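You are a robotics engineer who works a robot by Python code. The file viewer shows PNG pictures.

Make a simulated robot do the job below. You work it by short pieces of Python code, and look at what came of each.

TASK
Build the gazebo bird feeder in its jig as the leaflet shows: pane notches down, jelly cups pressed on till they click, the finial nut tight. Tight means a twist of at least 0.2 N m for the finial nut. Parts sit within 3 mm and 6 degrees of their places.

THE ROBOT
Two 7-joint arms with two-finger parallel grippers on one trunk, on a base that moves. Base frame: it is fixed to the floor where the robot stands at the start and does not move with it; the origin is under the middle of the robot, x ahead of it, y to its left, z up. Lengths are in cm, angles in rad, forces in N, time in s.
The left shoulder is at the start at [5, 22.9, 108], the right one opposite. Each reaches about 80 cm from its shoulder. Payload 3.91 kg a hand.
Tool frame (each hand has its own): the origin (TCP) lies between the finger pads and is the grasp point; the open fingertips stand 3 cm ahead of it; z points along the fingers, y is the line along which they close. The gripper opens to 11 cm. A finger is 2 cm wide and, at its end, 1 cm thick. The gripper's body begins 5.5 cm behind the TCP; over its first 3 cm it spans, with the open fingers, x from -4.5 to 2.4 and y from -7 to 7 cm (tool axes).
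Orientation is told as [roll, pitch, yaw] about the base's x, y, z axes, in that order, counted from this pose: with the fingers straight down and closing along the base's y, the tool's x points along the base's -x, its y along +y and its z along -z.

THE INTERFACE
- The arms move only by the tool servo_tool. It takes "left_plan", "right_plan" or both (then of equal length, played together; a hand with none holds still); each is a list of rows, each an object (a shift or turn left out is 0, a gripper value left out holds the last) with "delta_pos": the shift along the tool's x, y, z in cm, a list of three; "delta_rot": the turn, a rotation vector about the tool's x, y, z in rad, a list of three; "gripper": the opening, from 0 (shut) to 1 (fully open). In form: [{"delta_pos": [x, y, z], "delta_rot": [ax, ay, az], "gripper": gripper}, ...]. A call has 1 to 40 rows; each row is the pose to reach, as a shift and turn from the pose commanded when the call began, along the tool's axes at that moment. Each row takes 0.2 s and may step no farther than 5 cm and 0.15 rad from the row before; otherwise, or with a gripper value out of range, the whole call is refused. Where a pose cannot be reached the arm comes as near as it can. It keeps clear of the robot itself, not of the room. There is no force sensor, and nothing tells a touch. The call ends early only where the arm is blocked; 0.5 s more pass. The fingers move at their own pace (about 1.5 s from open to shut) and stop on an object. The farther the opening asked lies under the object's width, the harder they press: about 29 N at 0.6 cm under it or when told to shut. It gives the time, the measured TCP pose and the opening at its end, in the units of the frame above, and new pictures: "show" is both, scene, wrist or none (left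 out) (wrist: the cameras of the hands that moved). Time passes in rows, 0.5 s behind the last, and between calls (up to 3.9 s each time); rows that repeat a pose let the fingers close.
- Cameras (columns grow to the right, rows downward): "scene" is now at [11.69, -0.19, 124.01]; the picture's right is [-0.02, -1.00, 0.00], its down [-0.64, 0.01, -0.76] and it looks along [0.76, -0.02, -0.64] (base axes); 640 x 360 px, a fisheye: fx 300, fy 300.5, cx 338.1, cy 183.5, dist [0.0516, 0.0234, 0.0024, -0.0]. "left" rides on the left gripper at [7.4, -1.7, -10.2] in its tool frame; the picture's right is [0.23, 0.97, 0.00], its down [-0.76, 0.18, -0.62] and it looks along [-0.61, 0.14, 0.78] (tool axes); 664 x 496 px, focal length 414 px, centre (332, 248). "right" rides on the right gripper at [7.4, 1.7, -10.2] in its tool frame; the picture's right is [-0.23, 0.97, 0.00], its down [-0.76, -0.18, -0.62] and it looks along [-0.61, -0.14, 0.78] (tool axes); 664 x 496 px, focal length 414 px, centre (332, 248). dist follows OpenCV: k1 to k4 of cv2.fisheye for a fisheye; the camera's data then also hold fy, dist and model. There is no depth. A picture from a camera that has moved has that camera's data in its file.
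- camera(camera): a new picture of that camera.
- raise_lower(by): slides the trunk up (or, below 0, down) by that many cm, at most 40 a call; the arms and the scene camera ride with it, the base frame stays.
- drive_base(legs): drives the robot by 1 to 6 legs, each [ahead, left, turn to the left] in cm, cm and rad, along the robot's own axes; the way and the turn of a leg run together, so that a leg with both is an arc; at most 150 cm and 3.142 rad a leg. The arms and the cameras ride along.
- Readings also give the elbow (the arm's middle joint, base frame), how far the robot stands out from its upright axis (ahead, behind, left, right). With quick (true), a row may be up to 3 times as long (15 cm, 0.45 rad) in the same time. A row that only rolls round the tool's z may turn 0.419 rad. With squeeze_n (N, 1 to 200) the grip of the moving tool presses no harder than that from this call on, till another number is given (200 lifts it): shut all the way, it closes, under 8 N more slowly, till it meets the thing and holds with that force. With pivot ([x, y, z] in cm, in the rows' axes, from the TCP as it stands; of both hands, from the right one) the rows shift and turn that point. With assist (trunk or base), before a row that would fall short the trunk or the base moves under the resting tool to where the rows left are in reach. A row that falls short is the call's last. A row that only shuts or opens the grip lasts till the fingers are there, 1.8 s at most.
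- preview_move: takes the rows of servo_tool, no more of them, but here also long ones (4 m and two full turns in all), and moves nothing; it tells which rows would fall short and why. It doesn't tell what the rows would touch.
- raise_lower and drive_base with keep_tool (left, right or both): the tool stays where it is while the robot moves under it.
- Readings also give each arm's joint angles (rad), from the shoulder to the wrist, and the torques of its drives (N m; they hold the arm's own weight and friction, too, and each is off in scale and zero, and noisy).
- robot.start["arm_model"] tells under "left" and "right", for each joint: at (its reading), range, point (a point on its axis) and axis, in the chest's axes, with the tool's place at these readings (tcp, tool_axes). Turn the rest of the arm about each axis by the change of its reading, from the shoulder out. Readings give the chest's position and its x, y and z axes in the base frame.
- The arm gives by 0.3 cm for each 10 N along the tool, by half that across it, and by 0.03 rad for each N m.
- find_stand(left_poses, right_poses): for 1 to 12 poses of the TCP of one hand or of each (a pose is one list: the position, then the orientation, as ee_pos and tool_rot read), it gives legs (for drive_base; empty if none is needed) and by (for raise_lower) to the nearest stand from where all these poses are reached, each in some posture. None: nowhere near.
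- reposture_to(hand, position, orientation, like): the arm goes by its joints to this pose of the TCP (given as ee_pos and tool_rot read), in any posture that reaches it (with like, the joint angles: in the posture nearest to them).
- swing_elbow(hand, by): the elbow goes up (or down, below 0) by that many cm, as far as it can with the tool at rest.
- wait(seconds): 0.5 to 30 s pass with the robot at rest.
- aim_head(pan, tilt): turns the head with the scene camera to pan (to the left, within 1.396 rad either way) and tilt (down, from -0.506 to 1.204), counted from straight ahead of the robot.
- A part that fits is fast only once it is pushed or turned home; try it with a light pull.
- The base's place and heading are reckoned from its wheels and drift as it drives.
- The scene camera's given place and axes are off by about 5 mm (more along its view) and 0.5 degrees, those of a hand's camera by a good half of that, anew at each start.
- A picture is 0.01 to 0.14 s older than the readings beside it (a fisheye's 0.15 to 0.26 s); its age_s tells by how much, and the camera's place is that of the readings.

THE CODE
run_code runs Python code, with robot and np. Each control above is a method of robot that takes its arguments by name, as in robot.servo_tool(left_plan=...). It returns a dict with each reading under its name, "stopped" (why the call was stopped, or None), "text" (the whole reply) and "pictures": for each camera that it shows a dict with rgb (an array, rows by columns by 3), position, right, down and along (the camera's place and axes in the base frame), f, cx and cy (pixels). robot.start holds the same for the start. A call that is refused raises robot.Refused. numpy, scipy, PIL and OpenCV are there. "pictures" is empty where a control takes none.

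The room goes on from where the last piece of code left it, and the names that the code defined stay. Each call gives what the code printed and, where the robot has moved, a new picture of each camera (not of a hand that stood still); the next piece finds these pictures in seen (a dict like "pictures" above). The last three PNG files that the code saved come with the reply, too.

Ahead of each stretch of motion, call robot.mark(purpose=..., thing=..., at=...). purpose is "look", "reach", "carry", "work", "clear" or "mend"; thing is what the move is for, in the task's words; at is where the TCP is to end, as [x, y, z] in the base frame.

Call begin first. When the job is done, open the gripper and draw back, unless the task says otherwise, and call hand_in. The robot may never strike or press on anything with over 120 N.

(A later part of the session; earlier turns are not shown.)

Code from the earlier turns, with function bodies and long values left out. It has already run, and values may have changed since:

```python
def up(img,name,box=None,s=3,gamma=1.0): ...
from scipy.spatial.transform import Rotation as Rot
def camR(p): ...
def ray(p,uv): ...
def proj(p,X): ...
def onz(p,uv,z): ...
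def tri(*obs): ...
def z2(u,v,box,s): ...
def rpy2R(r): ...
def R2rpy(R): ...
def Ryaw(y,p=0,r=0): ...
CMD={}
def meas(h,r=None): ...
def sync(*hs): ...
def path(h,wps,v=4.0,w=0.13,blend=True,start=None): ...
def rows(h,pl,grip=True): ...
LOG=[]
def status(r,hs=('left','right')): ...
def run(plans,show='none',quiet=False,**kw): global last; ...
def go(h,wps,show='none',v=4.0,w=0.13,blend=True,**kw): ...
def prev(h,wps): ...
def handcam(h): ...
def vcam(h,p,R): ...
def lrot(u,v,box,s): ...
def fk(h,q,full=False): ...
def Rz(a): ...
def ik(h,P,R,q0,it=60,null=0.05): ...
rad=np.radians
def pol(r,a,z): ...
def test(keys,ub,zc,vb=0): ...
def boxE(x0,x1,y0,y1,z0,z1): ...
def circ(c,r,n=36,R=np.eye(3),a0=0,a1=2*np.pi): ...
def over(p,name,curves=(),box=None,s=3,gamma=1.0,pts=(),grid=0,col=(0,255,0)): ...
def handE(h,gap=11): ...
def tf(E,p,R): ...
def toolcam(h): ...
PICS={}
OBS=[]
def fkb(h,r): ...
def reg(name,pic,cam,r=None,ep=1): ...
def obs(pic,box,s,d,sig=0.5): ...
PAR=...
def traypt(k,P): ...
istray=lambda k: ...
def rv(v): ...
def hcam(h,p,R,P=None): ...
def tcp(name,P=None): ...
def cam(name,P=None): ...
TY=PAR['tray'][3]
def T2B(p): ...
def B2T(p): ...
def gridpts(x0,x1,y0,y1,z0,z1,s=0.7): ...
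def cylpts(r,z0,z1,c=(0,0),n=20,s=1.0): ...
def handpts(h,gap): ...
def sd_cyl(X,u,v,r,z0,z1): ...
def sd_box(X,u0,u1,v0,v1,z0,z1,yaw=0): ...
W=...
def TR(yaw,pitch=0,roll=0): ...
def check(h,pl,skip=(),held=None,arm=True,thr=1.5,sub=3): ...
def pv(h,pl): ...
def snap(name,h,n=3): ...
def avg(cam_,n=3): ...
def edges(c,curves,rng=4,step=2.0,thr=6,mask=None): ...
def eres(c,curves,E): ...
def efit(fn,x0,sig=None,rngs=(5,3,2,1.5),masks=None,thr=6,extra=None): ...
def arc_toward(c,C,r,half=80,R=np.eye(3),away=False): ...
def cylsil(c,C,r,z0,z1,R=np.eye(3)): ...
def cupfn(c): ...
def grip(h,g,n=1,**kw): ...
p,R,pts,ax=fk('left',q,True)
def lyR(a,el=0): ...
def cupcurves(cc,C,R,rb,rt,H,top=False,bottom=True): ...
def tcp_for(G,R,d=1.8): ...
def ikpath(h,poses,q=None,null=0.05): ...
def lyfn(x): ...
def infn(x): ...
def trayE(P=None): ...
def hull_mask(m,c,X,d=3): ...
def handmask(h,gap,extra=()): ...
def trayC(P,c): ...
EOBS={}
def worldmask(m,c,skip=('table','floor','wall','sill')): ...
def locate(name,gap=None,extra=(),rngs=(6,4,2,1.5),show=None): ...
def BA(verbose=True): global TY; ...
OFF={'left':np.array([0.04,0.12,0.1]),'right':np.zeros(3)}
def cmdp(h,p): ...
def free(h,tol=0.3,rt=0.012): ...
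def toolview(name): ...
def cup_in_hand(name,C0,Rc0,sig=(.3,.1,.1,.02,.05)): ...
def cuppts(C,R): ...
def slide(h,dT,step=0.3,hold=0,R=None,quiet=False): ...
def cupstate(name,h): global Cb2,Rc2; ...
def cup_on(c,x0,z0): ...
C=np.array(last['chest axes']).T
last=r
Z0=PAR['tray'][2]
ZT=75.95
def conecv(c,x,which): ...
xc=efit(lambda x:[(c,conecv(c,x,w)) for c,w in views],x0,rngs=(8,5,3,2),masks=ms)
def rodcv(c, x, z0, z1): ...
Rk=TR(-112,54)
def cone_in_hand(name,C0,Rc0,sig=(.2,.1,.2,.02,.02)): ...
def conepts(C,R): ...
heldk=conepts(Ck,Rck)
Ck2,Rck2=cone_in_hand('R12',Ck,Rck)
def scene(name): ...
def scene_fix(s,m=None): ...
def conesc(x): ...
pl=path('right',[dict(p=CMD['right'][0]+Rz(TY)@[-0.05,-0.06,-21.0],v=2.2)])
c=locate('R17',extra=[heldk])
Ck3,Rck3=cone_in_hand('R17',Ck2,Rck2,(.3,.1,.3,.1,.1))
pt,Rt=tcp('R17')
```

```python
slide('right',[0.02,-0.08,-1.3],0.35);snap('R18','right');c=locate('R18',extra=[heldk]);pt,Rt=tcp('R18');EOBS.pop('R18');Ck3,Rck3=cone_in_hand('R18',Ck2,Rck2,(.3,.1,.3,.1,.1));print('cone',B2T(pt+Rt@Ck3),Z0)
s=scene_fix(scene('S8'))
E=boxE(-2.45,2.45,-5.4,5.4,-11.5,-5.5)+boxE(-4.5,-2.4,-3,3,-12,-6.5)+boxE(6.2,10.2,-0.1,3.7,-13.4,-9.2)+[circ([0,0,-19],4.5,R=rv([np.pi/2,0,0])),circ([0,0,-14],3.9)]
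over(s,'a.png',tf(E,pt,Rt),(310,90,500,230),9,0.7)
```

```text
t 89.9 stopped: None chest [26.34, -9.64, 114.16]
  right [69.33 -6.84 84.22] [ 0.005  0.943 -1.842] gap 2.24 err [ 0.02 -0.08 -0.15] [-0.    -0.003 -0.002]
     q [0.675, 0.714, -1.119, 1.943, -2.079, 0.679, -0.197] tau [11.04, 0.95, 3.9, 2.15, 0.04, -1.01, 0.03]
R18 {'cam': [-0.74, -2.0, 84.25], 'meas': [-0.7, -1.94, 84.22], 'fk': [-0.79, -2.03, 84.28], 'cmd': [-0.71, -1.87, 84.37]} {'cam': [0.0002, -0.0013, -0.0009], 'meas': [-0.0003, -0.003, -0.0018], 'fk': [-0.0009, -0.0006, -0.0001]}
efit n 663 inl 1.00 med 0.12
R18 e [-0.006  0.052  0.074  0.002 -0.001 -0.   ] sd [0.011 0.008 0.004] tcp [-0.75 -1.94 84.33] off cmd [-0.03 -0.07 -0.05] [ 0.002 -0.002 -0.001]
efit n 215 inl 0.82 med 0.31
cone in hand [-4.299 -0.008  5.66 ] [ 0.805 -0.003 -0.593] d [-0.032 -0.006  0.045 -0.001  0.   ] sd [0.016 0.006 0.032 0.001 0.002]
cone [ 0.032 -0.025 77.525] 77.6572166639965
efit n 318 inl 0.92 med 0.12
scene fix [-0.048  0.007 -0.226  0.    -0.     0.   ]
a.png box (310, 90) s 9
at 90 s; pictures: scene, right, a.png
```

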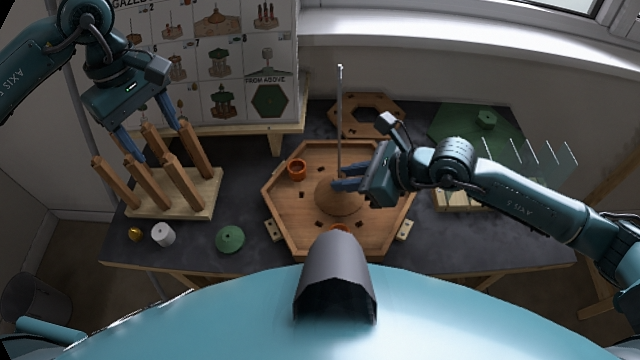

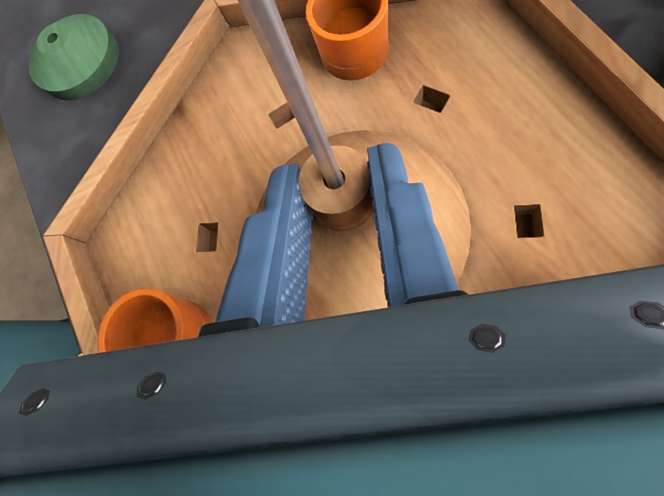

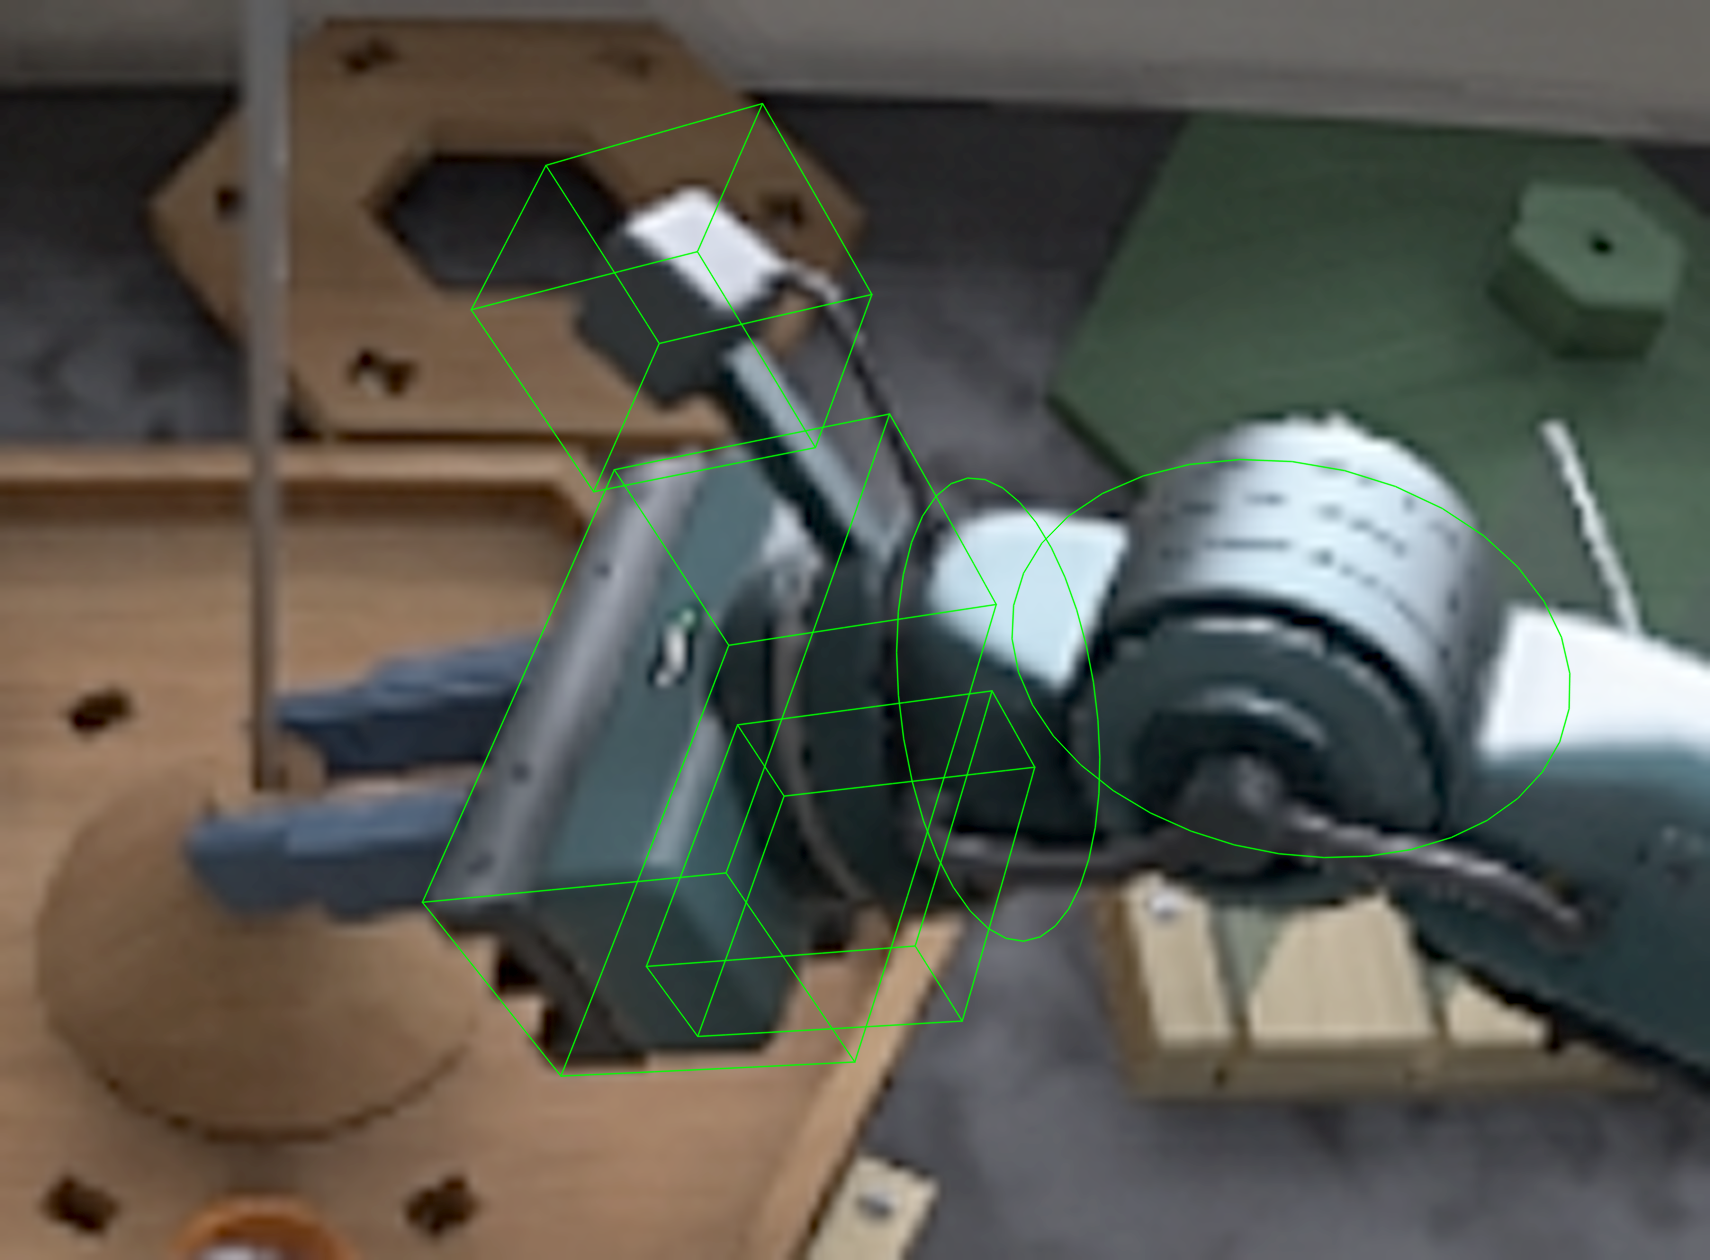

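```python
slide('right',[0,0,-0.2],0.2)
for k,o in dict(cone=(5,78.05),cone2=(3.1,79.9),cone3=(1.8,81.1),coneneck=(1.2,83.75)).items(): W[k]=('c',0,0,o[0],77,o[1])
pwR=T2B([0.4,-31.65,98])
robot.mark(purpose='clear',thing='cone',at=pwR.round(1).tolist())
grip('right',0.42,quiet=True);snap('R19','right');c=locate('R19',extra=[heldk]);EOBS.pop('R19')
x=efit(lambda x:[(c,conecv(c,np.r_[x[:2],xc[2]+x[2],xc[3],xc[4]+x[2],xc[5],xc[6],xc[7]+x[2]],['base','top','neck']))],[*PAR['tray'][:2],Z0-ZT],masks=[handmask('right',last['right_finger_gap'])]);print('cone at',B2T([*x[:2],x[2]+ZT]))
pl=path('right',[dict(p=CMD['right'][0]-Rk[:,2]*6+[0,0,1.5],v=2),dict(p=T2B([-4,-17,99.5]),R=TR(-135,25)),dict(p=pwR+[0,0,1],R=TR(-180)),dict(p=pwR)])
pl=[(p,R,0.42 if i<5 else 0.3) for i,(p,R,g) in enumerate(pl)]
check('right',pl,thr=2.5);pv('right',pl)
```

```text
t 90.4 stopped: None chest [26.33, -9.64, 114.17]
  right [69.31 -6.82 84.21] [ 0.005  0.944 -1.841] gap 2.24 err [-0.   -0.06  0.04] [ 0.001 -0.003 -0.001]
     q [0.674, 0.712, -1.119, 1.943, -2.08, 0.677, -0.199] tau [10.53, 1.18, 3.13, 1.07, 0.05, -0.54, -0.01]
R19 {'cam': [-0.7, -1.87, 84.23], 'meas': [-0.71, -1.87, 84.24], 'fk': [-0.76, -1.95, 84.28], 'cmd': [-0.71, -1.87, 84.17]} {'cam': [-0.0009, -0.0026, 0.0008], 'meas': [0.0007, -0.0032, -0.0008], 'fk': [0.0022, -0.0029, 0.0001]}
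efit n 623 inl 0.99 med 0.11
R19 e [-0.044 -0.027 -0.047  0.001  0.001 -0.001] sd [0.013 0.009 0.004] tcp [-0.77 -1.92 84.2 ] off cmd [-0.05 -0.05  0.03] [ 0.002 -0.002 -0.001]
efit n 197 inl 0.59 med 0.44
cone at [-0.037 -0.064 77.573]
right 17 rows; near: [(('fing', 'cone3'), (0.89, 0)), (('fing', 'coneneck'), (1.07, 0)), (('wrist', 'pane0'), (1.77, 0)), (('fing', 'cone2'), (1.93, 0)), (('fing', 'rod'), (1.97, 0)), (('arm', 'pane0'), (2.11, 0))] joint margin 0.22 [ 1.38  1.1  -1.24  1.84 -1.61  1.75  0.72]
every row is in reach
at 91 s; pictures: scene, right
```

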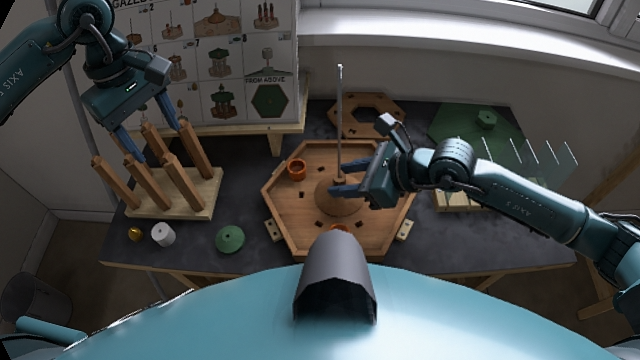

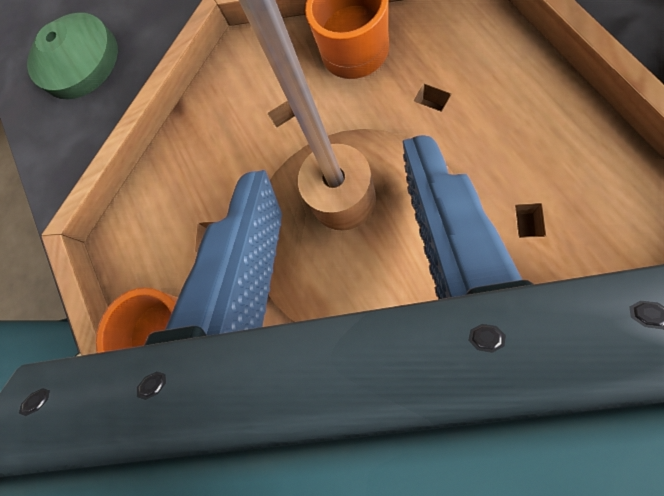

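```python
run({'right':pl})
robot.mark(purpose='reach',thing='post',at=T2B([-2.85,28.4,92.6]).round(1).tolist())
r=robot.raise_lower(by=7,keep_tool='both');last=r;LOG.append(r);status(r);print(r['left_elbow'],r['right_elbow'])
c=snap('L24','left');c2=snap('R20','right')
```

```text
t 95.0 stopped: None chest [26.39, -9.57, 114.35]
  right [ 73.79 -36.23  97.97] [ 0.001 -0.003 -3.032] gap 3.25 err [ 0.08  0.01 -0.03] [-0.001  0.003 -0.001]
     q [1.166, 1.059, -0.967, 1.841, -1.698, 1.857, 0.709] tau [12.37, 1.97, 4.15, -0.27, -0.13, 0.13, -0.08]
t 96.8 stopped: None chest [26.28, -9.45, 121.35]
  left [63.85 23.06 99.54] [0.002 0.003 1.161] gap 6.56 err [ 0.04 -0.05  0.04] [-0.002  0.003  0.002]
     q [1.311, 1.11, -1.353, 1.993, -1.679, 1.602, -1.227] tau [6.95, -0.28, 7.62, 0.05, -0.06, 0.15, 0.33]
  right [ 73.83 -36.23  97.95] [ 0.001 -0.001 -3.032] gap 3.25 err [ 0.12  0.01 -0.05] [-0.001  0.001 -0.001]
     q [1.042, 1.072, -1.042, 1.834, -1.794, 1.686, 0.688] tau [12.36, 2.49, 4.34, 0.04, 0.12, 0.15, -0.01]
[40.92, 42.04, 117.76] [51.57, -56.23, 113.92]
L24 {'cam': [-2.69, 28.61, 99.6], 'meas': [-2.85, 28.38, 99.54], 'fk': [-2.9, 28.5, 99.53], 'cmd': [-2.89, 28.43, 99.5]} {'cam': [-0.0027, 0.0021, 0.0012], 'meas': [-0.002, 0.003, 0.0023], 'fk': [-0.0028, 0.001, 0.0015]}
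R20 {'cam': [0.41, -31.76, 98.1], 'meas': [0.52, -31.65, 97.95], 'fk': [0.34, -31.61, 97.96], 'cmd': [0.4, -31.65, 98.0]} {'cam': [-0.0003, 0.0011, -0.0007], 'meas': [-0.0011, 0.0009, -0.001], 'fk': [-0.0011, 0.0001, -0.0009]}
at 97 s; pictures: scene, right
```

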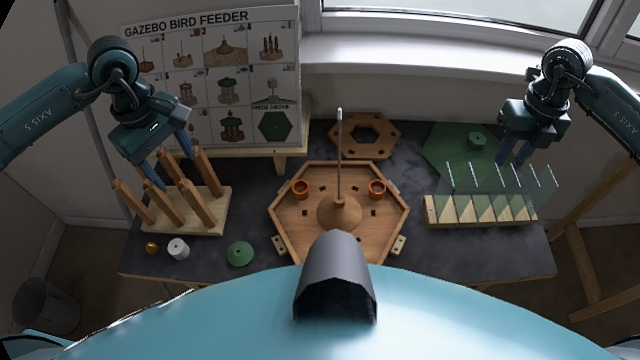

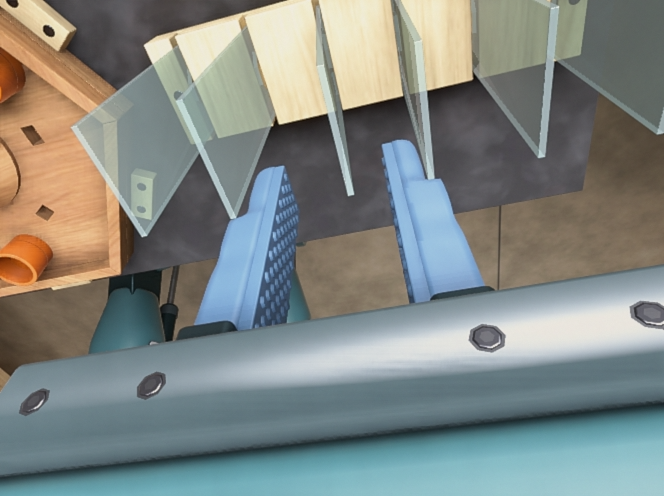

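```python
obs('L24',(100,0),3.6,{},0.6)
PD=dict(a=1.15,L=14.9,ta=0.45,tb=0.65,th=1.0,gw=0.22,gd=0.4)
def postcv(c,C,R,D=None,top=True,bottom=True,zr=None,groove=False):
    D=D or PD;a=D['a'];Rh=a/np.cos(np.pi/6);L=D['L'];V=lambda k,z:C+R@[Rh*np.cos(rad(30+60*k)),Rh*np.sin(rad(30+60*k)),z]
    loc=(c['position']-C)@R;vis=[loc[0]*np.cos(rad(60*k))+loc[1]*np.sin(rad(60*k))>a for k in range(6)];o=[];z0,z1=zr or (0.3,L-0.3)
    for k in range(6):
        if vis[k] or vis[(k+1)%6]: o.append(np.linspace(V(k,z0),V(k,z1),3))
        if vis[k]:
            if bottom: o.append(np.array([V(k-1,0),V(k,0)]))
            if top: o.append(np.array([V(k-1,L),V(k,L)]))
    return o
def tenoncv(C,R,D=None,z=None):
    D=D or PD;z=D['L'] if z is None else z
    return [C+np.array([[1,1,0],[1,-1,0],[-1,-1,0],[-1,1,0],[1,1,0]])*[D['ta'],D['tb'],0]@R.T+R[:,2]*zz for zz in(z,z+D['th'])]
def hexall(C,R,z,D=None):
    D=D or PD;Rh=D['a']/np.cos(np.pi/6);return np.array([C+R@[Rh*np.cos(rad(30+60*k)),Rh*np.sin(rad(30+60*k)),z] for k in range(7)])
c=cam('L24');ZK=77.6
for k in('prFR','prBR','psA','prFL','tFMt','tBRt'):print(k,B2T(PAR['x_'+k]))
over(c,'l.png',postcv(c,T2B([-2.85,28.4,ZK]),Rz(TY-np.pi/2))+tenoncv(T2B([-2.85,28.4,ZK]),Rz(TY-np.pi/2)),(290,20,400,190),8,grid=5)
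up(c['rgb'],'r.png',(300,100,385,180),14)
```

```text
prFR [-5.118 26.082 77.577]
prBR [ 7.192 26.056 77.684]
psA [ 1.018 32.554 77.726]
prFL [-5.139 47.102 77.568]
tFMt [-2.836 36.374 93.763]
tBRt [ 5.216 28.415 93.606]
l.png box (290, 20) s 8
at 97 s; pictures: l.png, r.png
```

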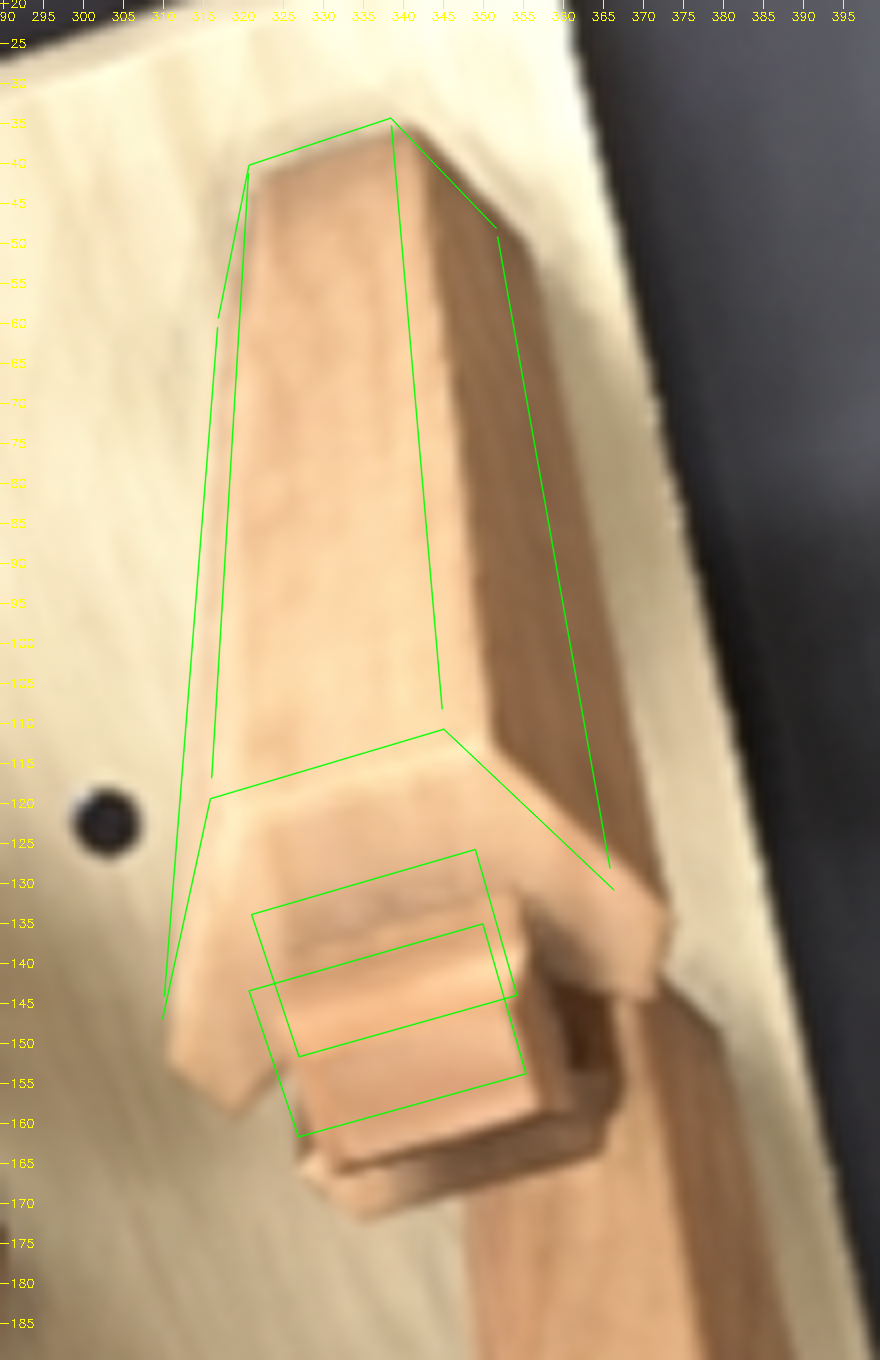

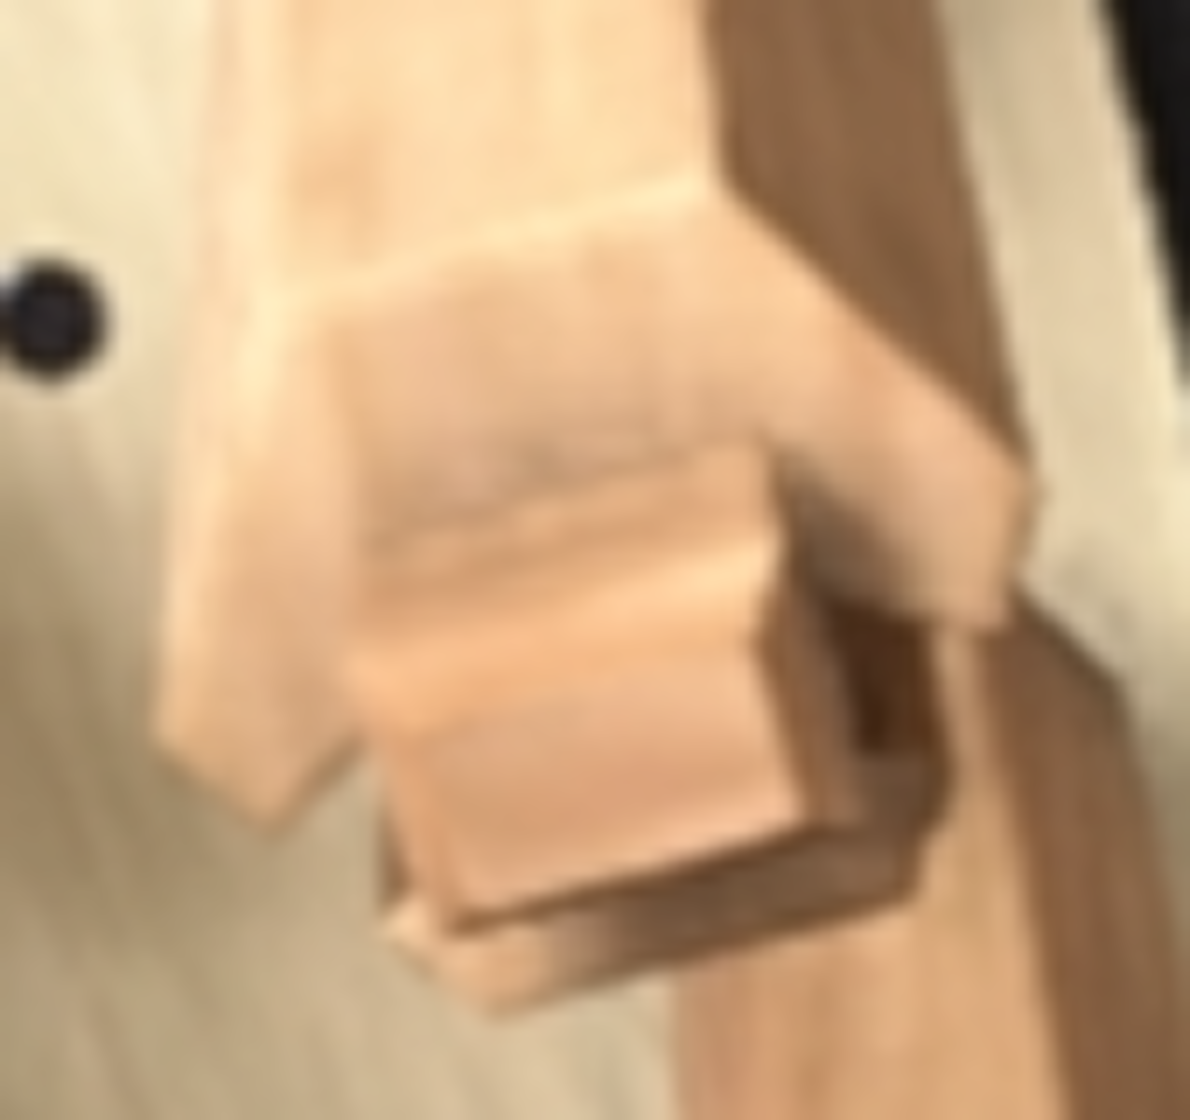

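```python
obs('R12',(0,0),2.8,{'cap':(676,440),'cupola2':(553,227),'psA':(755,168),'psB':(689,68),'lsc':(1112,211),'prFR':(714,322),'prBR':(915,194)},0.6)
obs('L23',(100,0),3.6,{'psB':(832,731)},0.6)
OBS+= [('L24','psA',np.array(z2(107,823,(290,20),8)),0.5)]
sd=BA(False);Z0=PAR['tray'][2];ZK=np.mean([PAR['x_'+k][2] for k in('prFR','prBR','prFL')]);print(ZK)
for k in('prFR','prBR','psA','psB','prFL'):print(k,B2T(PAR['x_'+k]))
c=cam('L23');c3=cam('L3');c12=cam('R12');c17=cam('L17')
def pf(x):
    D=dict(PD,a=x[3],L=x[4]);C=T2B([x[0],x[1],ZK]);R=Rz(TY-np.pi/2+x[2])
    return [(c,postcv(c,C,R,D)),(c3,postcv(c3,C,R,D,top=False,zr=(0.3,6))),(c12,postcv(c12,C,R,D))]
xp=efit(pf,[-3.0,28.5,0,1.15,14.9],rngs=(6,4,2,1.5),masks=[handmask('left',6.56),handmask('left',6.0),None],thr=4);print(xp,efit.sd)
PD.update(a=xp[3],L=xp[4])
C=T2B([xp[0],xp[1],ZK]);R=Rz(TY-np.pi/2+xp[2])
over(c,'l.png',pf(xp)[0][1]+[hexall(C,R,PD['L'])],(290,20,400,190),8,grid=5)
over(c3,'r.png',pf(xp)[1][1],(250,160,380,320),6);over(c12,'a.png',pf(xp)[2][1]+tenoncv(C,R),(170,0,290,120),8)
```

```text
tray [69.815 -4.834 77.656  0.111] sd [0.03 0.03 0.05]
dim [ 7.505  9.788  0.757 15.484 14.356  1.595 29.274] sd [0.01 0.02 0.02]
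ml [ 0.311 -0.476 -0.415 -0.006 -0.003  0.   ] sd [0.03 0.03 0.04]
mr [-0.189 -0.207  0.205  0.004 -0.004  0.002] sd [0.03 0.02 0.04]
ms [ 0.095 -0.318  1.002  0.004 -0.001 -0.001] sd [0.1  0.11 0.07]
hole [0.531 0.74 ] sd [0. 0.]
77.60038458646714
prFR [-5.105 26.081 77.557]
prBR [ 7.178 26.055 77.674]
psA [ 1.011 32.558 77.729]
psB [ 1.    40.445 77.843]
prFL [-5.146 47.1   77.571]
Traceback (most recent call last):
  File "code70", line 11, in <module>
    xp=efit(pf,[-3.0,28.5,0,1.15,14.9],rngs=(6,4,2,1.5),masks=[handmask('left',6.56),handmask('left',6.0),None],thr=4);print(xp,efit.sd)
  File "code19", line 35, in efit
    s=least_squares(f,x,loss='cauchy',f_scale=max(0.4,rg/5),x_scale='jac');x=s.x
  File "code19", line 31, in f
    r=[eres(c,cv,E) for (c,cv),E in zip(fn(x),Es)]
       ~~~~^^^^^^^^
  File "code19", line 23, in eres
    off=np.cumsum([0]+[len(x) for x in curves]);A=np.concatenate(curves);k=off[E[:,0].astype(int)]+E[:,1].astype(int);f=E[:,2:3]
                                                                           ~~~^^^^^^^^^^^^^^^^^^^^
IndexError: index 6 is out of bounds for axis 0 with size 6
at 97 s; pictures: none, as the robot has not moved
```

```python
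def postvis(c,C,R,margin=0.0):
    loc=(c['position']-C)@R;return [loc[0]*np.cos(rad(60*k))+loc[1]*np.sin(rad(60*k))>PD['a']+margin for k in range(6)]
def postcv(vis,C,R,D=None,top=True,bottom=True,zr=None):
    D=D or PD;a=D['a'];Rh=a/np.cos(np.pi/6);L=D['L'];V=lambda k,z:C+R@[Rh*np.cos(rad(30+60*k)),Rh*np.sin(rad(30+60*k)),z]
    o=[];z0,z1=zr or (0.3,L-0.3)
    for k in range(6):
        if vis[k] or vis[(k+1)%6]: o.append(np.linspace(V(k,z0),V(k,z1),3))
        if vis[k]:
            if bottom: o.append(np.array([V(k-1,0),V(k,0)]))
            if top: o.append(np.array([V(k-1,L),V(k,L)]))
    return o
C=T2B([-3,28.5,ZK]);R=Rz(TY-np.pi/2);vv=[postvis(k,C,R) for k in(c,c3,c12)];print(vv)
def pf(x):
    D=dict(PD,a=x[3],L=x[4]);C=T2B([x[0],x[1],ZK]);R=Rz(TY-np.pi/2+x[2])
    return [(c,postcv(vv[0],C,R,D)),(c3,postcv(vv[1],C,R,D,top=False,zr=(0.3,6))),(c12,postcv(vv[2],C,R,D))]
xp=efit(pf,[-3.0,28.5,0,1.15,14.9],rngs=(6,4,2,1.5),masks=[handmask('left',6.56),handmask('left',6.0),None],thr=4);print(xp,efit.sd)
PD.update(a=xp[3],L=xp[4])
C=T2B([xp[0],xp[1],ZK]);R=Rz(TY-np.pi/2+xp[2])
over(c,'l.png',pf(xp)[0][1]+[hexall(C,R,PD['L'])],(290,20,400,190),7,grid=5)
over(c3,'r.png',pf(xp)[1][1],(250,160,380,320),6);over(c12,'a.png',pf(xp)[2][1]+tenoncv(C,R),(170,0,290,120),8)
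```

```text
[[np.True_, np.True_, np.False_, np.False_, np.False_, np.True_], [np.True_, np.False_, np.False_, np.False_, np.True_, np.True_], [np.True_, np.True_, np.False_, np.False_, np.False_, np.True_]]
efit n 609 inl 0.76 med 0.27
[-2.989 28.541 -0.019  1.278 15.21 ] [0.003 0.004 0.003 0.002 0.022]
l.png box (290, 20) s 7
r.png box (250, 160) s 6
a.png box (170, 0) s 8
at 97 s; pictures: l.png, r.png, a.png
```

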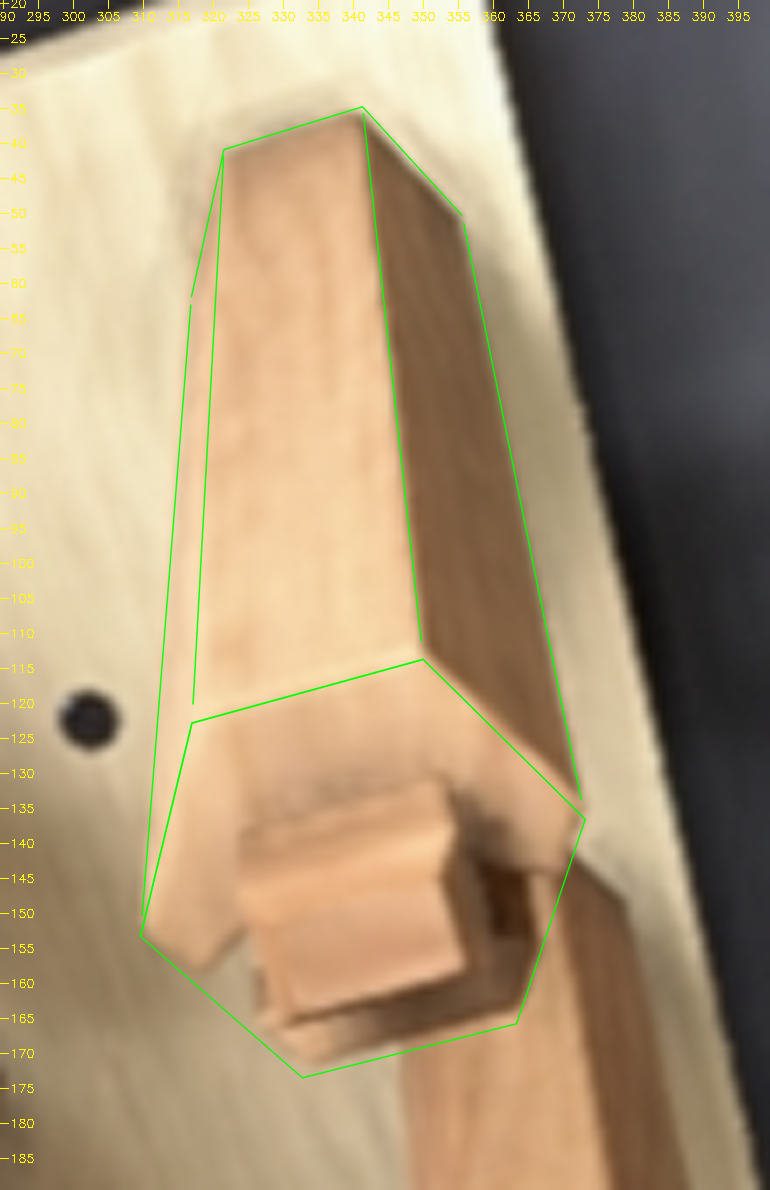

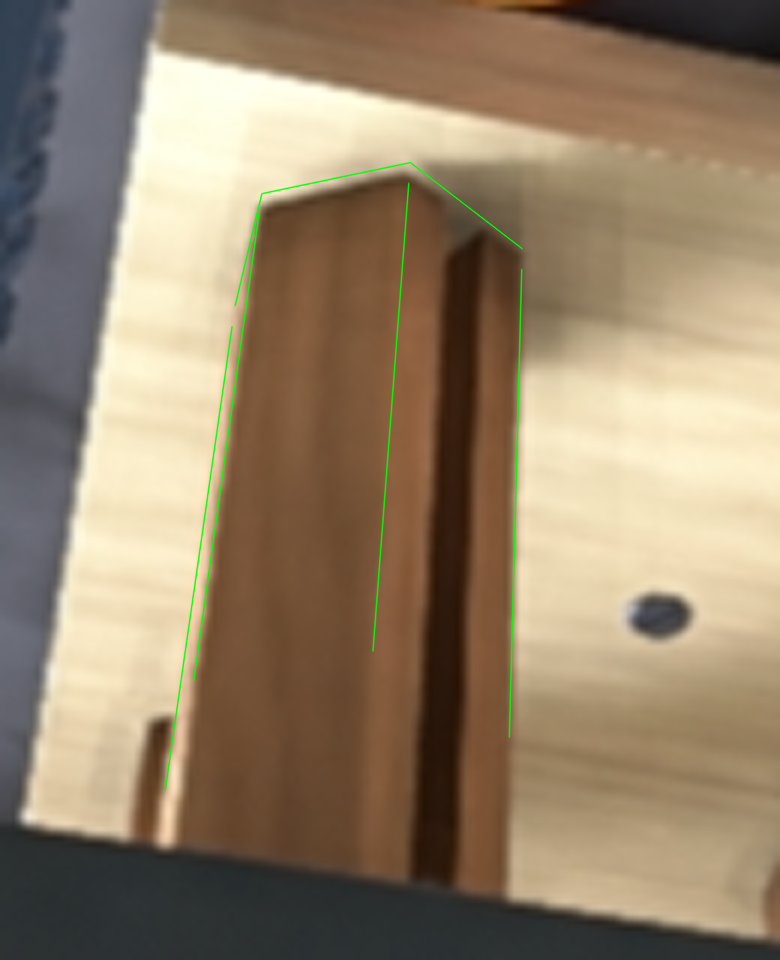

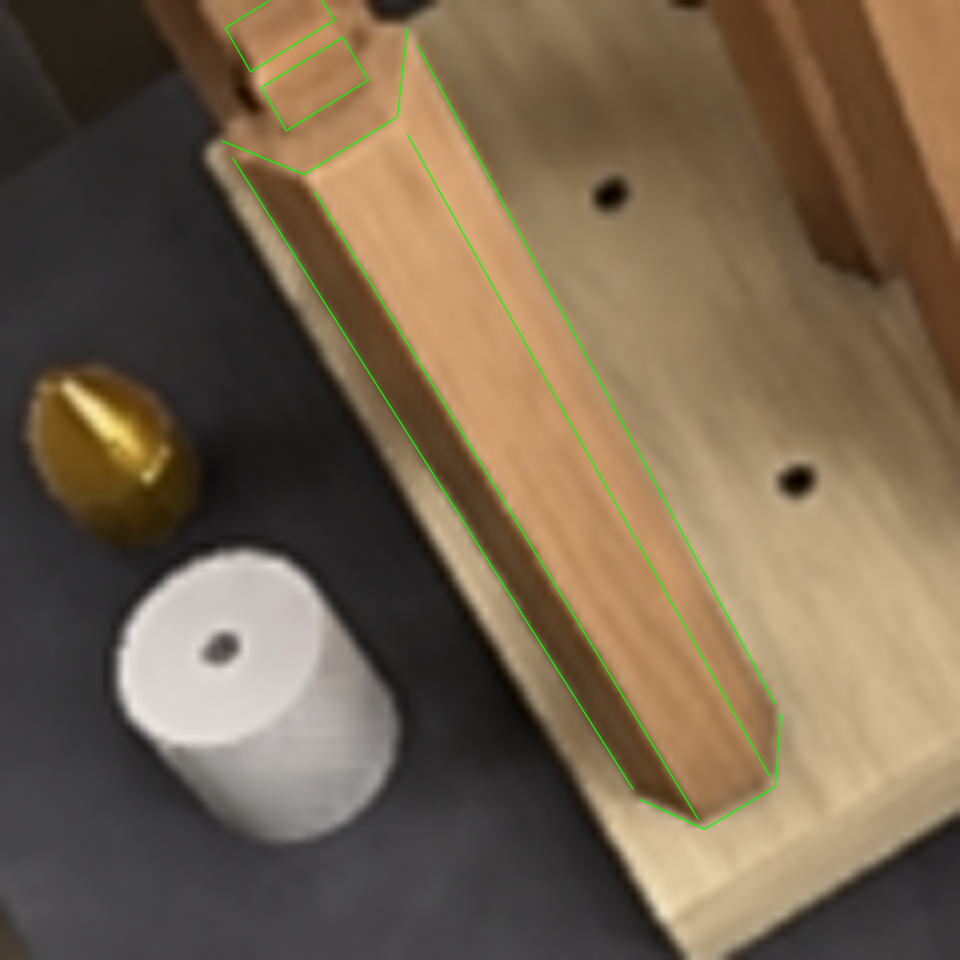

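```python
PD.update(a=1.26,L=15.05);ZK=77.72
POSTS=dict(FR=(-3.0,28.54),FM=(-3.0,36.5),FL=(-3.0,44.5),BR=(5.05,28.5),BM=(5.05,36.5),BL=(5.05,44.5))
for n,(u,v) in POSTS.items(): W['post'+n]=('c',u,v,1.45,77,93.9)
W['prack']=('b',-5.1,7.2,26,47.1,75,77.7);W['table']=('b',-16.3,32,-51,52,70,75.95);W['ledge']=('b',11,15,7.5,52,75,85.5)
OFF['left']=np.array([0.05,0.05,0.08])
pg=cmdp('left',T2B([*POSTS['FR'],93.1]))
pl=path('left',[dict(p=pg+[0,0,4.5],v=1.5),dict(p=pg,v=1.2)]);check('left',pl)
robot.mark(purpose='reach',thing='post',at=pg.round(1).tolist())
run({'left':pl});assert free('left')
grip('left',0.0);c=snap('L25','left')
def postpts(C,R): return np.concatenate([hexall(C,R,z) for z in np.linspace(0,PD['L'],16)]+[tenoncv(C,R,z=-1.1)[0]])
def post_in_hand(name,C0,R0_,sig=(.2,.05,.07,.004,.02,.01),rngs=(5,3,2,1.5),zr=None):
    """C0: shoulder bottom centre in tool axes; pivot of the fit at the grip"""
    ct=toolview(name);h=PICS[name]['cam'];m=handmask(h,last[h+'_finger_gap']);vis=postvis(ct,C0,R0_,0.5);G=C0+R0_[:,2]*(PD['L']-1.3)
    def mk(x):
        Q=rv(x[3:]);return G+x[:3]+Q@(C0-G),Q@R0_
    fn=lambda x:[(ct,postcv(vis,*mk(x),zr=zr))]
    x=efit(fn,np.zeros(6),sig,rngs,[m],thr=4);C,R=mk(x);print('post in hand',C,'axis',R[:,2],'out',R[:,0],'d',x);post_in_hand.cv=fn(x)[0][1];return C,R
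pt,Rt=tcp('L25');Rp0=Rt.T@Rz(TY-np.pi/2)
Cp,Rp=post_in_hand('L25',Rt.T@(T2B([*POSTS['FR'],ZK])-pt),Rp0);print(B2T(pt+Rt@Cp))
over(toolview('L25'),'l.png',post_in_hand.cv,(240,50,440,310),4.5)
```

```text
left 7 rows; near: [] joint margin 0.42 [ 1.25  1.09 -1.49  1.96 -1.78  1.44 -1.23]
t 98.4 stopped: None chest [26.29, -9.44, 121.34]
  left [63.6  23.16 93.05] [0.002 0.003 1.161] gap 6.56 err [-0.04  0.01  0.03] [-0.002  0.003  0.002]
     q [1.187, 1.096, -1.412, 1.957, -1.798, 1.466, -1.236] tau [6.61, 0.52, 7.34, 0.47, -0.22, -0.02, 0.3]
free [-0.1   0.01 -0.04] 0.0041
t 99.4 stopped: None chest [26.29, -9.45, 121.34]
  left [63.6  23.16 93.06] [0.002 0.003 1.161] gap 2.56 err [-0.04  0.01  0.04] [-0.002  0.003  0.002]
     q [1.187, 1.096, -1.412, 1.957, -1.798, 1.466, -1.236] tau [6.57, 0.68, 7.25, 0.49, -0.15, 0.05, 0.29]
L25 {'cam': [-2.95, 28.58, 93.22], 'meas': [-3.09, 28.51, 93.06], 'fk': [-3.11, 28.6, 93.08], 'cmd': [-3.05, 28.49, 93.02]} {'cam': [-0.0017, 0.0005, 0.0028], 'meas': [-0.002, 0.003, 0.0023], 'fk': [-0.0026, 0.0021, 0.0024]}
efit n 250 inl 0.91 med 0.12
post in hand [ 0.006 -0.053 15.211] axis [ 0.008  0.002 -1.   ] out [ 0.876 -0.483  0.006] d [ 0.131  0.037 -0.187  0.002 -0.006  0.016]
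[-3.038 28.503 77.908]
l.png box (240, 50) s 4.5
at 99 s; pictures: scene, left, l.png
```

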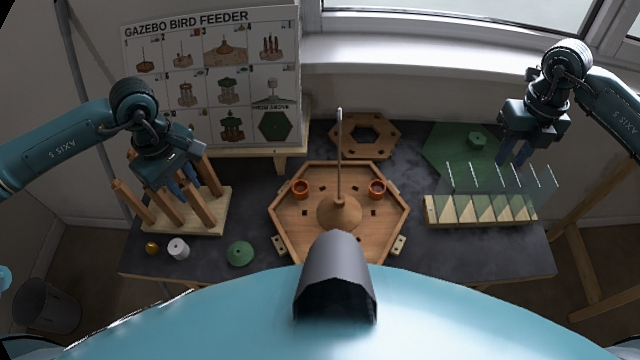

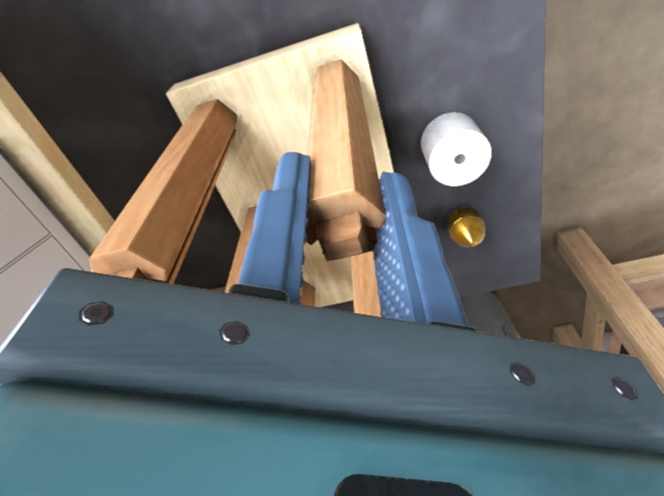

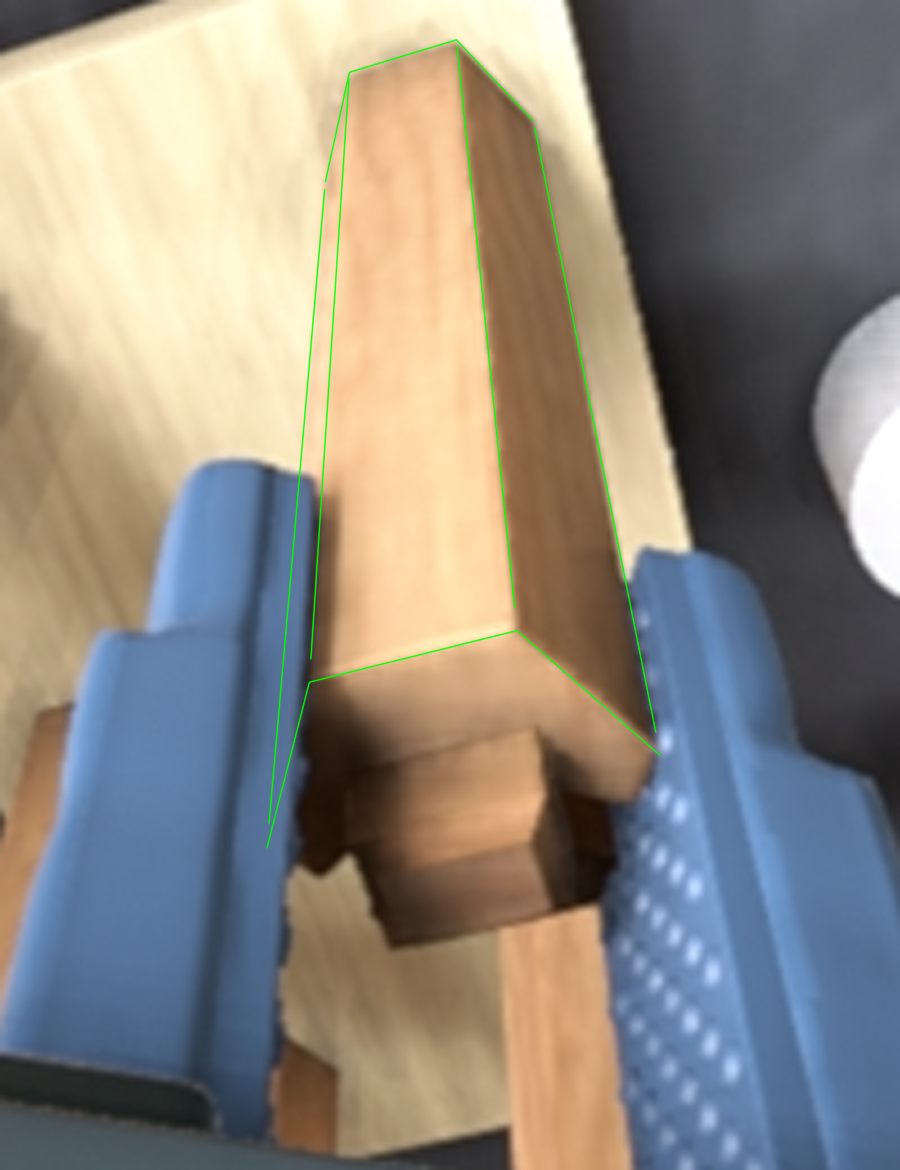

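```python
PD.update(a=1.295,L=15.1)
Cp,Rp=post_in_hand('L25',Rt.T@(T2B([*POSTS['FR'],ZK])-pt),Rp0);print(B2T(pt+Rt@Cp))
del W['postFR']
def post_target(k,Cp,Rp,dz):
    Rw=Rz(PAR['tray'][3]+rad(k));R=Rw@Rp.T
    return traypt('h%d'%k,PAR)+[0,0,dz]-R@Cp,R
ph,Rh=post_target(330,Cp,Rp,1.8);print(B2T(ph),np.degrees(R2rpy(Rh)-[0,0,TY]))
ZC=103
pl=path('left',[dict(p=CMD['left'][0]+[0,0,2.2],v=1.1),dict(p=T2B([-1,22,ZC-2]),R=TR(70)),dict(p=T2B([7.5,9,ZC+0.5]),R=TR(105)),dict(p=np.r_[ph[:2],ZC]+Rz(TY)@[0.8,0,0],R=Rh),dict(p=ph+[0,0,1.5],v=3),dict(p=ph,v=1)])
check('left',pl,held=postpts(Cp,Rp),thr=3);pv('left',pl)
```

```text
efit n 250 inl 0.91 med 0.12
post in hand [-0.144 -0.013 15.653] axis [ 0.001  0.005 -1.   ] out [ 0.875 -0.484 -0.001] d [-0.116  0.11   0.255  0.004  0.001  0.015]
[-3.    28.653 77.465]
[ 6.617 -3.825 95.11 ] [  0.279   0.079 121.05 ]
left 17 rows; near: [(('held', 'prack'), (-1.26, 0)), (('held', 'table'), (0.49, 0)), (('held', 'floor'), (0.66, 16)), (('held', 'cup300'), (1.63, 16)), (('held', 'cone'), (1.88, 16)), (('bump', 'rod'), (2.0, 16)), (('body', 'rod'), (2.23, 11))] joint margin 0.37 [ 1.49  0.03 -1.7   1.15 -1.59  1.42  0.09]
every row is in reach
at 99 s; pictures: scene
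```

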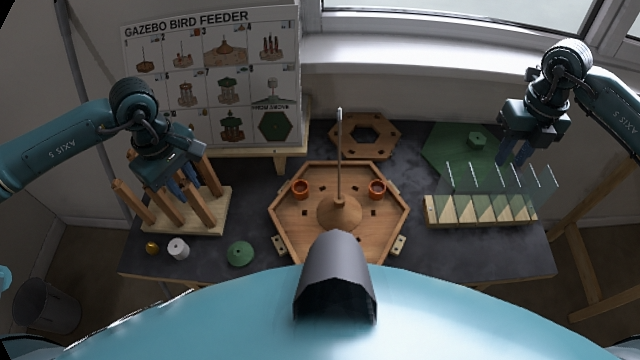

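```python
def post_in_hand(name,C0,R0_,sig=(.1,.03,.004,.002,.01,.003,.01,.05),rngs=(5,3,2,1.5),zr=None):
    ct=toolview(name);h=PICS[name]['cam'];m=handmask(h,last[h+'_finger_gap']);vis=postvis(ct,C0,R0_,0.5);G=C0+R0_[:,2]*(PD['L']-1.3)
    def mk(x):
        Q=rv(x[3:6]);return G+x[:3]+Q@(C0-G),Q@R0_
    fn=lambda x:[(ct,postcv(vis,*mk(x),dict(PD,a=PD['a']+x[6],L=PD['L']+x[7]),zr=zr))]
    x=efit(fn,np.zeros(8),sig,rngs,[m],thr=4);C,R=mk(x);print('post in hand',C,'axis',R[:,2],'out',R[:,0],'d',x);post_in_hand.cv=fn(x)[0][1];return C,R
PD.update(a=1.275,L=15.05)
C0=Rt.T@(T2B([*POSTS['FR'],ZK])-pt);Cp,Rp=post_in_hand('L25',C0,Rp0);print(B2T(pt+Rt@Cp))
def carry_post(k,vias,ZC=103):
    global ph,Rh
    ph,Rh=post_target(k,Cp,Rp,1.8);ph=cmdp('left',ph);out=Rz(TY+rad(k))[:,0]
    pl=path('left',[dict(p=CMD['left'][0]+[0,0,2.2],v=1.1)]+vias+[dict(p=np.r_[ph[:2],ZC]+out*0.8,R=Rh),dict(p=ph+[0,0,1.5],v=3),dict(p=ph,v=1)])
    check('left',pl,held=postpts(Cp,Rp),thr=3,skip=[('held','prack'),('held','table')]);return pl
pl=carry_post(330,[dict(p=T2B([-1,22,101]),R=TR(70)),dict(p=T2B([7.5,9,103.5]),R=TR(105))])
def poststate(name,k,show=True):
    global Cp2,Rp2,err
    snap(name,'left');c=locate(name,extra=[postpts(Cp,Rp)]);EOBS[name+'x']=EOBS.pop(name);EOBS.pop(name+'x');Cp2,Rp2=post_in_hand(name,Cp,Rp);pt,Rt=tcp(name)
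    Rw=Rz(PAR['tray'][3]+rad(k));b=pt+Rt@Cp2;Q=Rt@Rp2;tip=b-Q[:,2]*0.8
    err=dict(pos=(tip-traypt('h%d'%k,PAR))@Rz(TY),rot=Rot.from_matrix(Q@Rw.T).as_rotvec(),z=b[2]-PAR['tray'][2])
    print('>>> tenon off hole (u,v)',err['pos'][:2],'(rad,tan)',((tip-traypt('h%d'%k,PAR))@Rw)[:2],'shoulder above floor %.2f'%err['z'],'rot',err['rot'],'elbow',B2T(last['left_elbow']))
    if show: over(c,'l.png',trayC(PAR,c)+tf(post_in_hand.cv,pt,Rt),(100,0,600,330),3.4)
    return c
robot.mark(purpose='carry',thing='post',at=(ph-[0,0,1.8]).round(1).tolist())
run({'left':pl});c=poststate('L26',330)
```

```text
efit n 251 inl 0.91 med 0.11
post in hand [-0.062 -0.034 15.399] axis [ 0.004  0.004 -1.   ] out [ 0.875 -0.484  0.002] d [ 0.003  0.076  0.     0.003 -0.001  0.015  0.003 -0.02 ]
[-3.021 28.571 77.72 ]
left 17 rows; near: [(('held', 'floor'), (0.58, 16)), (('held', 'cup300'), (1.58, 15)), (('held', 'cone'), (1.82, 16)), (('bump', 'rod'), (1.83, 16)), (('body', 'rod'), (2.06, 11))] joint margin 0.36 [ 1.48  0.03 -1.7   1.16 -1.59  1.41  0.1 ]
t 103.3 stopped: None chest [26.34, -9.55, 120.87]
  left [76.65 -7.87 94.86] [0.006 0.001 2.22 ] gap 2.56 err [-0.02  0.02  0.08] [ 0.001  0.003 -0.004]
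     q [1.349, 0.038, -1.468, 1.166, -1.805, 1.569, 0.08] tau [10.13, -2.95, 6.97, 0.63, -0.2, 0.05, 0.31]
L26 {'cam': [6.52, -3.68, 94.8], 'meas': [6.46, -3.77, 94.86], 'fk': [6.41, -3.78, 94.69], 'cmd': [6.47, -3.79, 94.78]} {'cam': [0.001, 0.0032, -0.0029], 'meas': [0.0012, 0.0035, -0.0036], 'fk': [0.0025, 0.0048, -0.0045]}
efit n 716 inl 0.94 med 0.19
L26 e [-0.01  -0.018  0.065 -0.001  0.003  0.   ] sd [0.011 0.022 0.008] tcp [ 6.45 -3.76 94.85] off cmd [-0.02  0.03  0.07] [ 0.001  0.006 -0.004]
efit n 242 inl 0.88 med 0.21
post in hand [-0.073 -0.019 15.399] axis [ 0.001  0.003 -1.   ] out [ 0.875 -0.483 -0.   ] d [-0.053 -0.003  0.    -0.001  0.003  0.     0.01  -0.089]
>>> tenon off hole (u,v) [-0.193  0.002] (rad,tan) [-0.168 -0.094] shoulder above floor 1.80 rot [-0.002  0.006 -0.004] elbow [ -8.284  22.424 114.47 ]
l.png box (100, 0) s 3.4
at 103 s; pictures: scene, left, l.png
```

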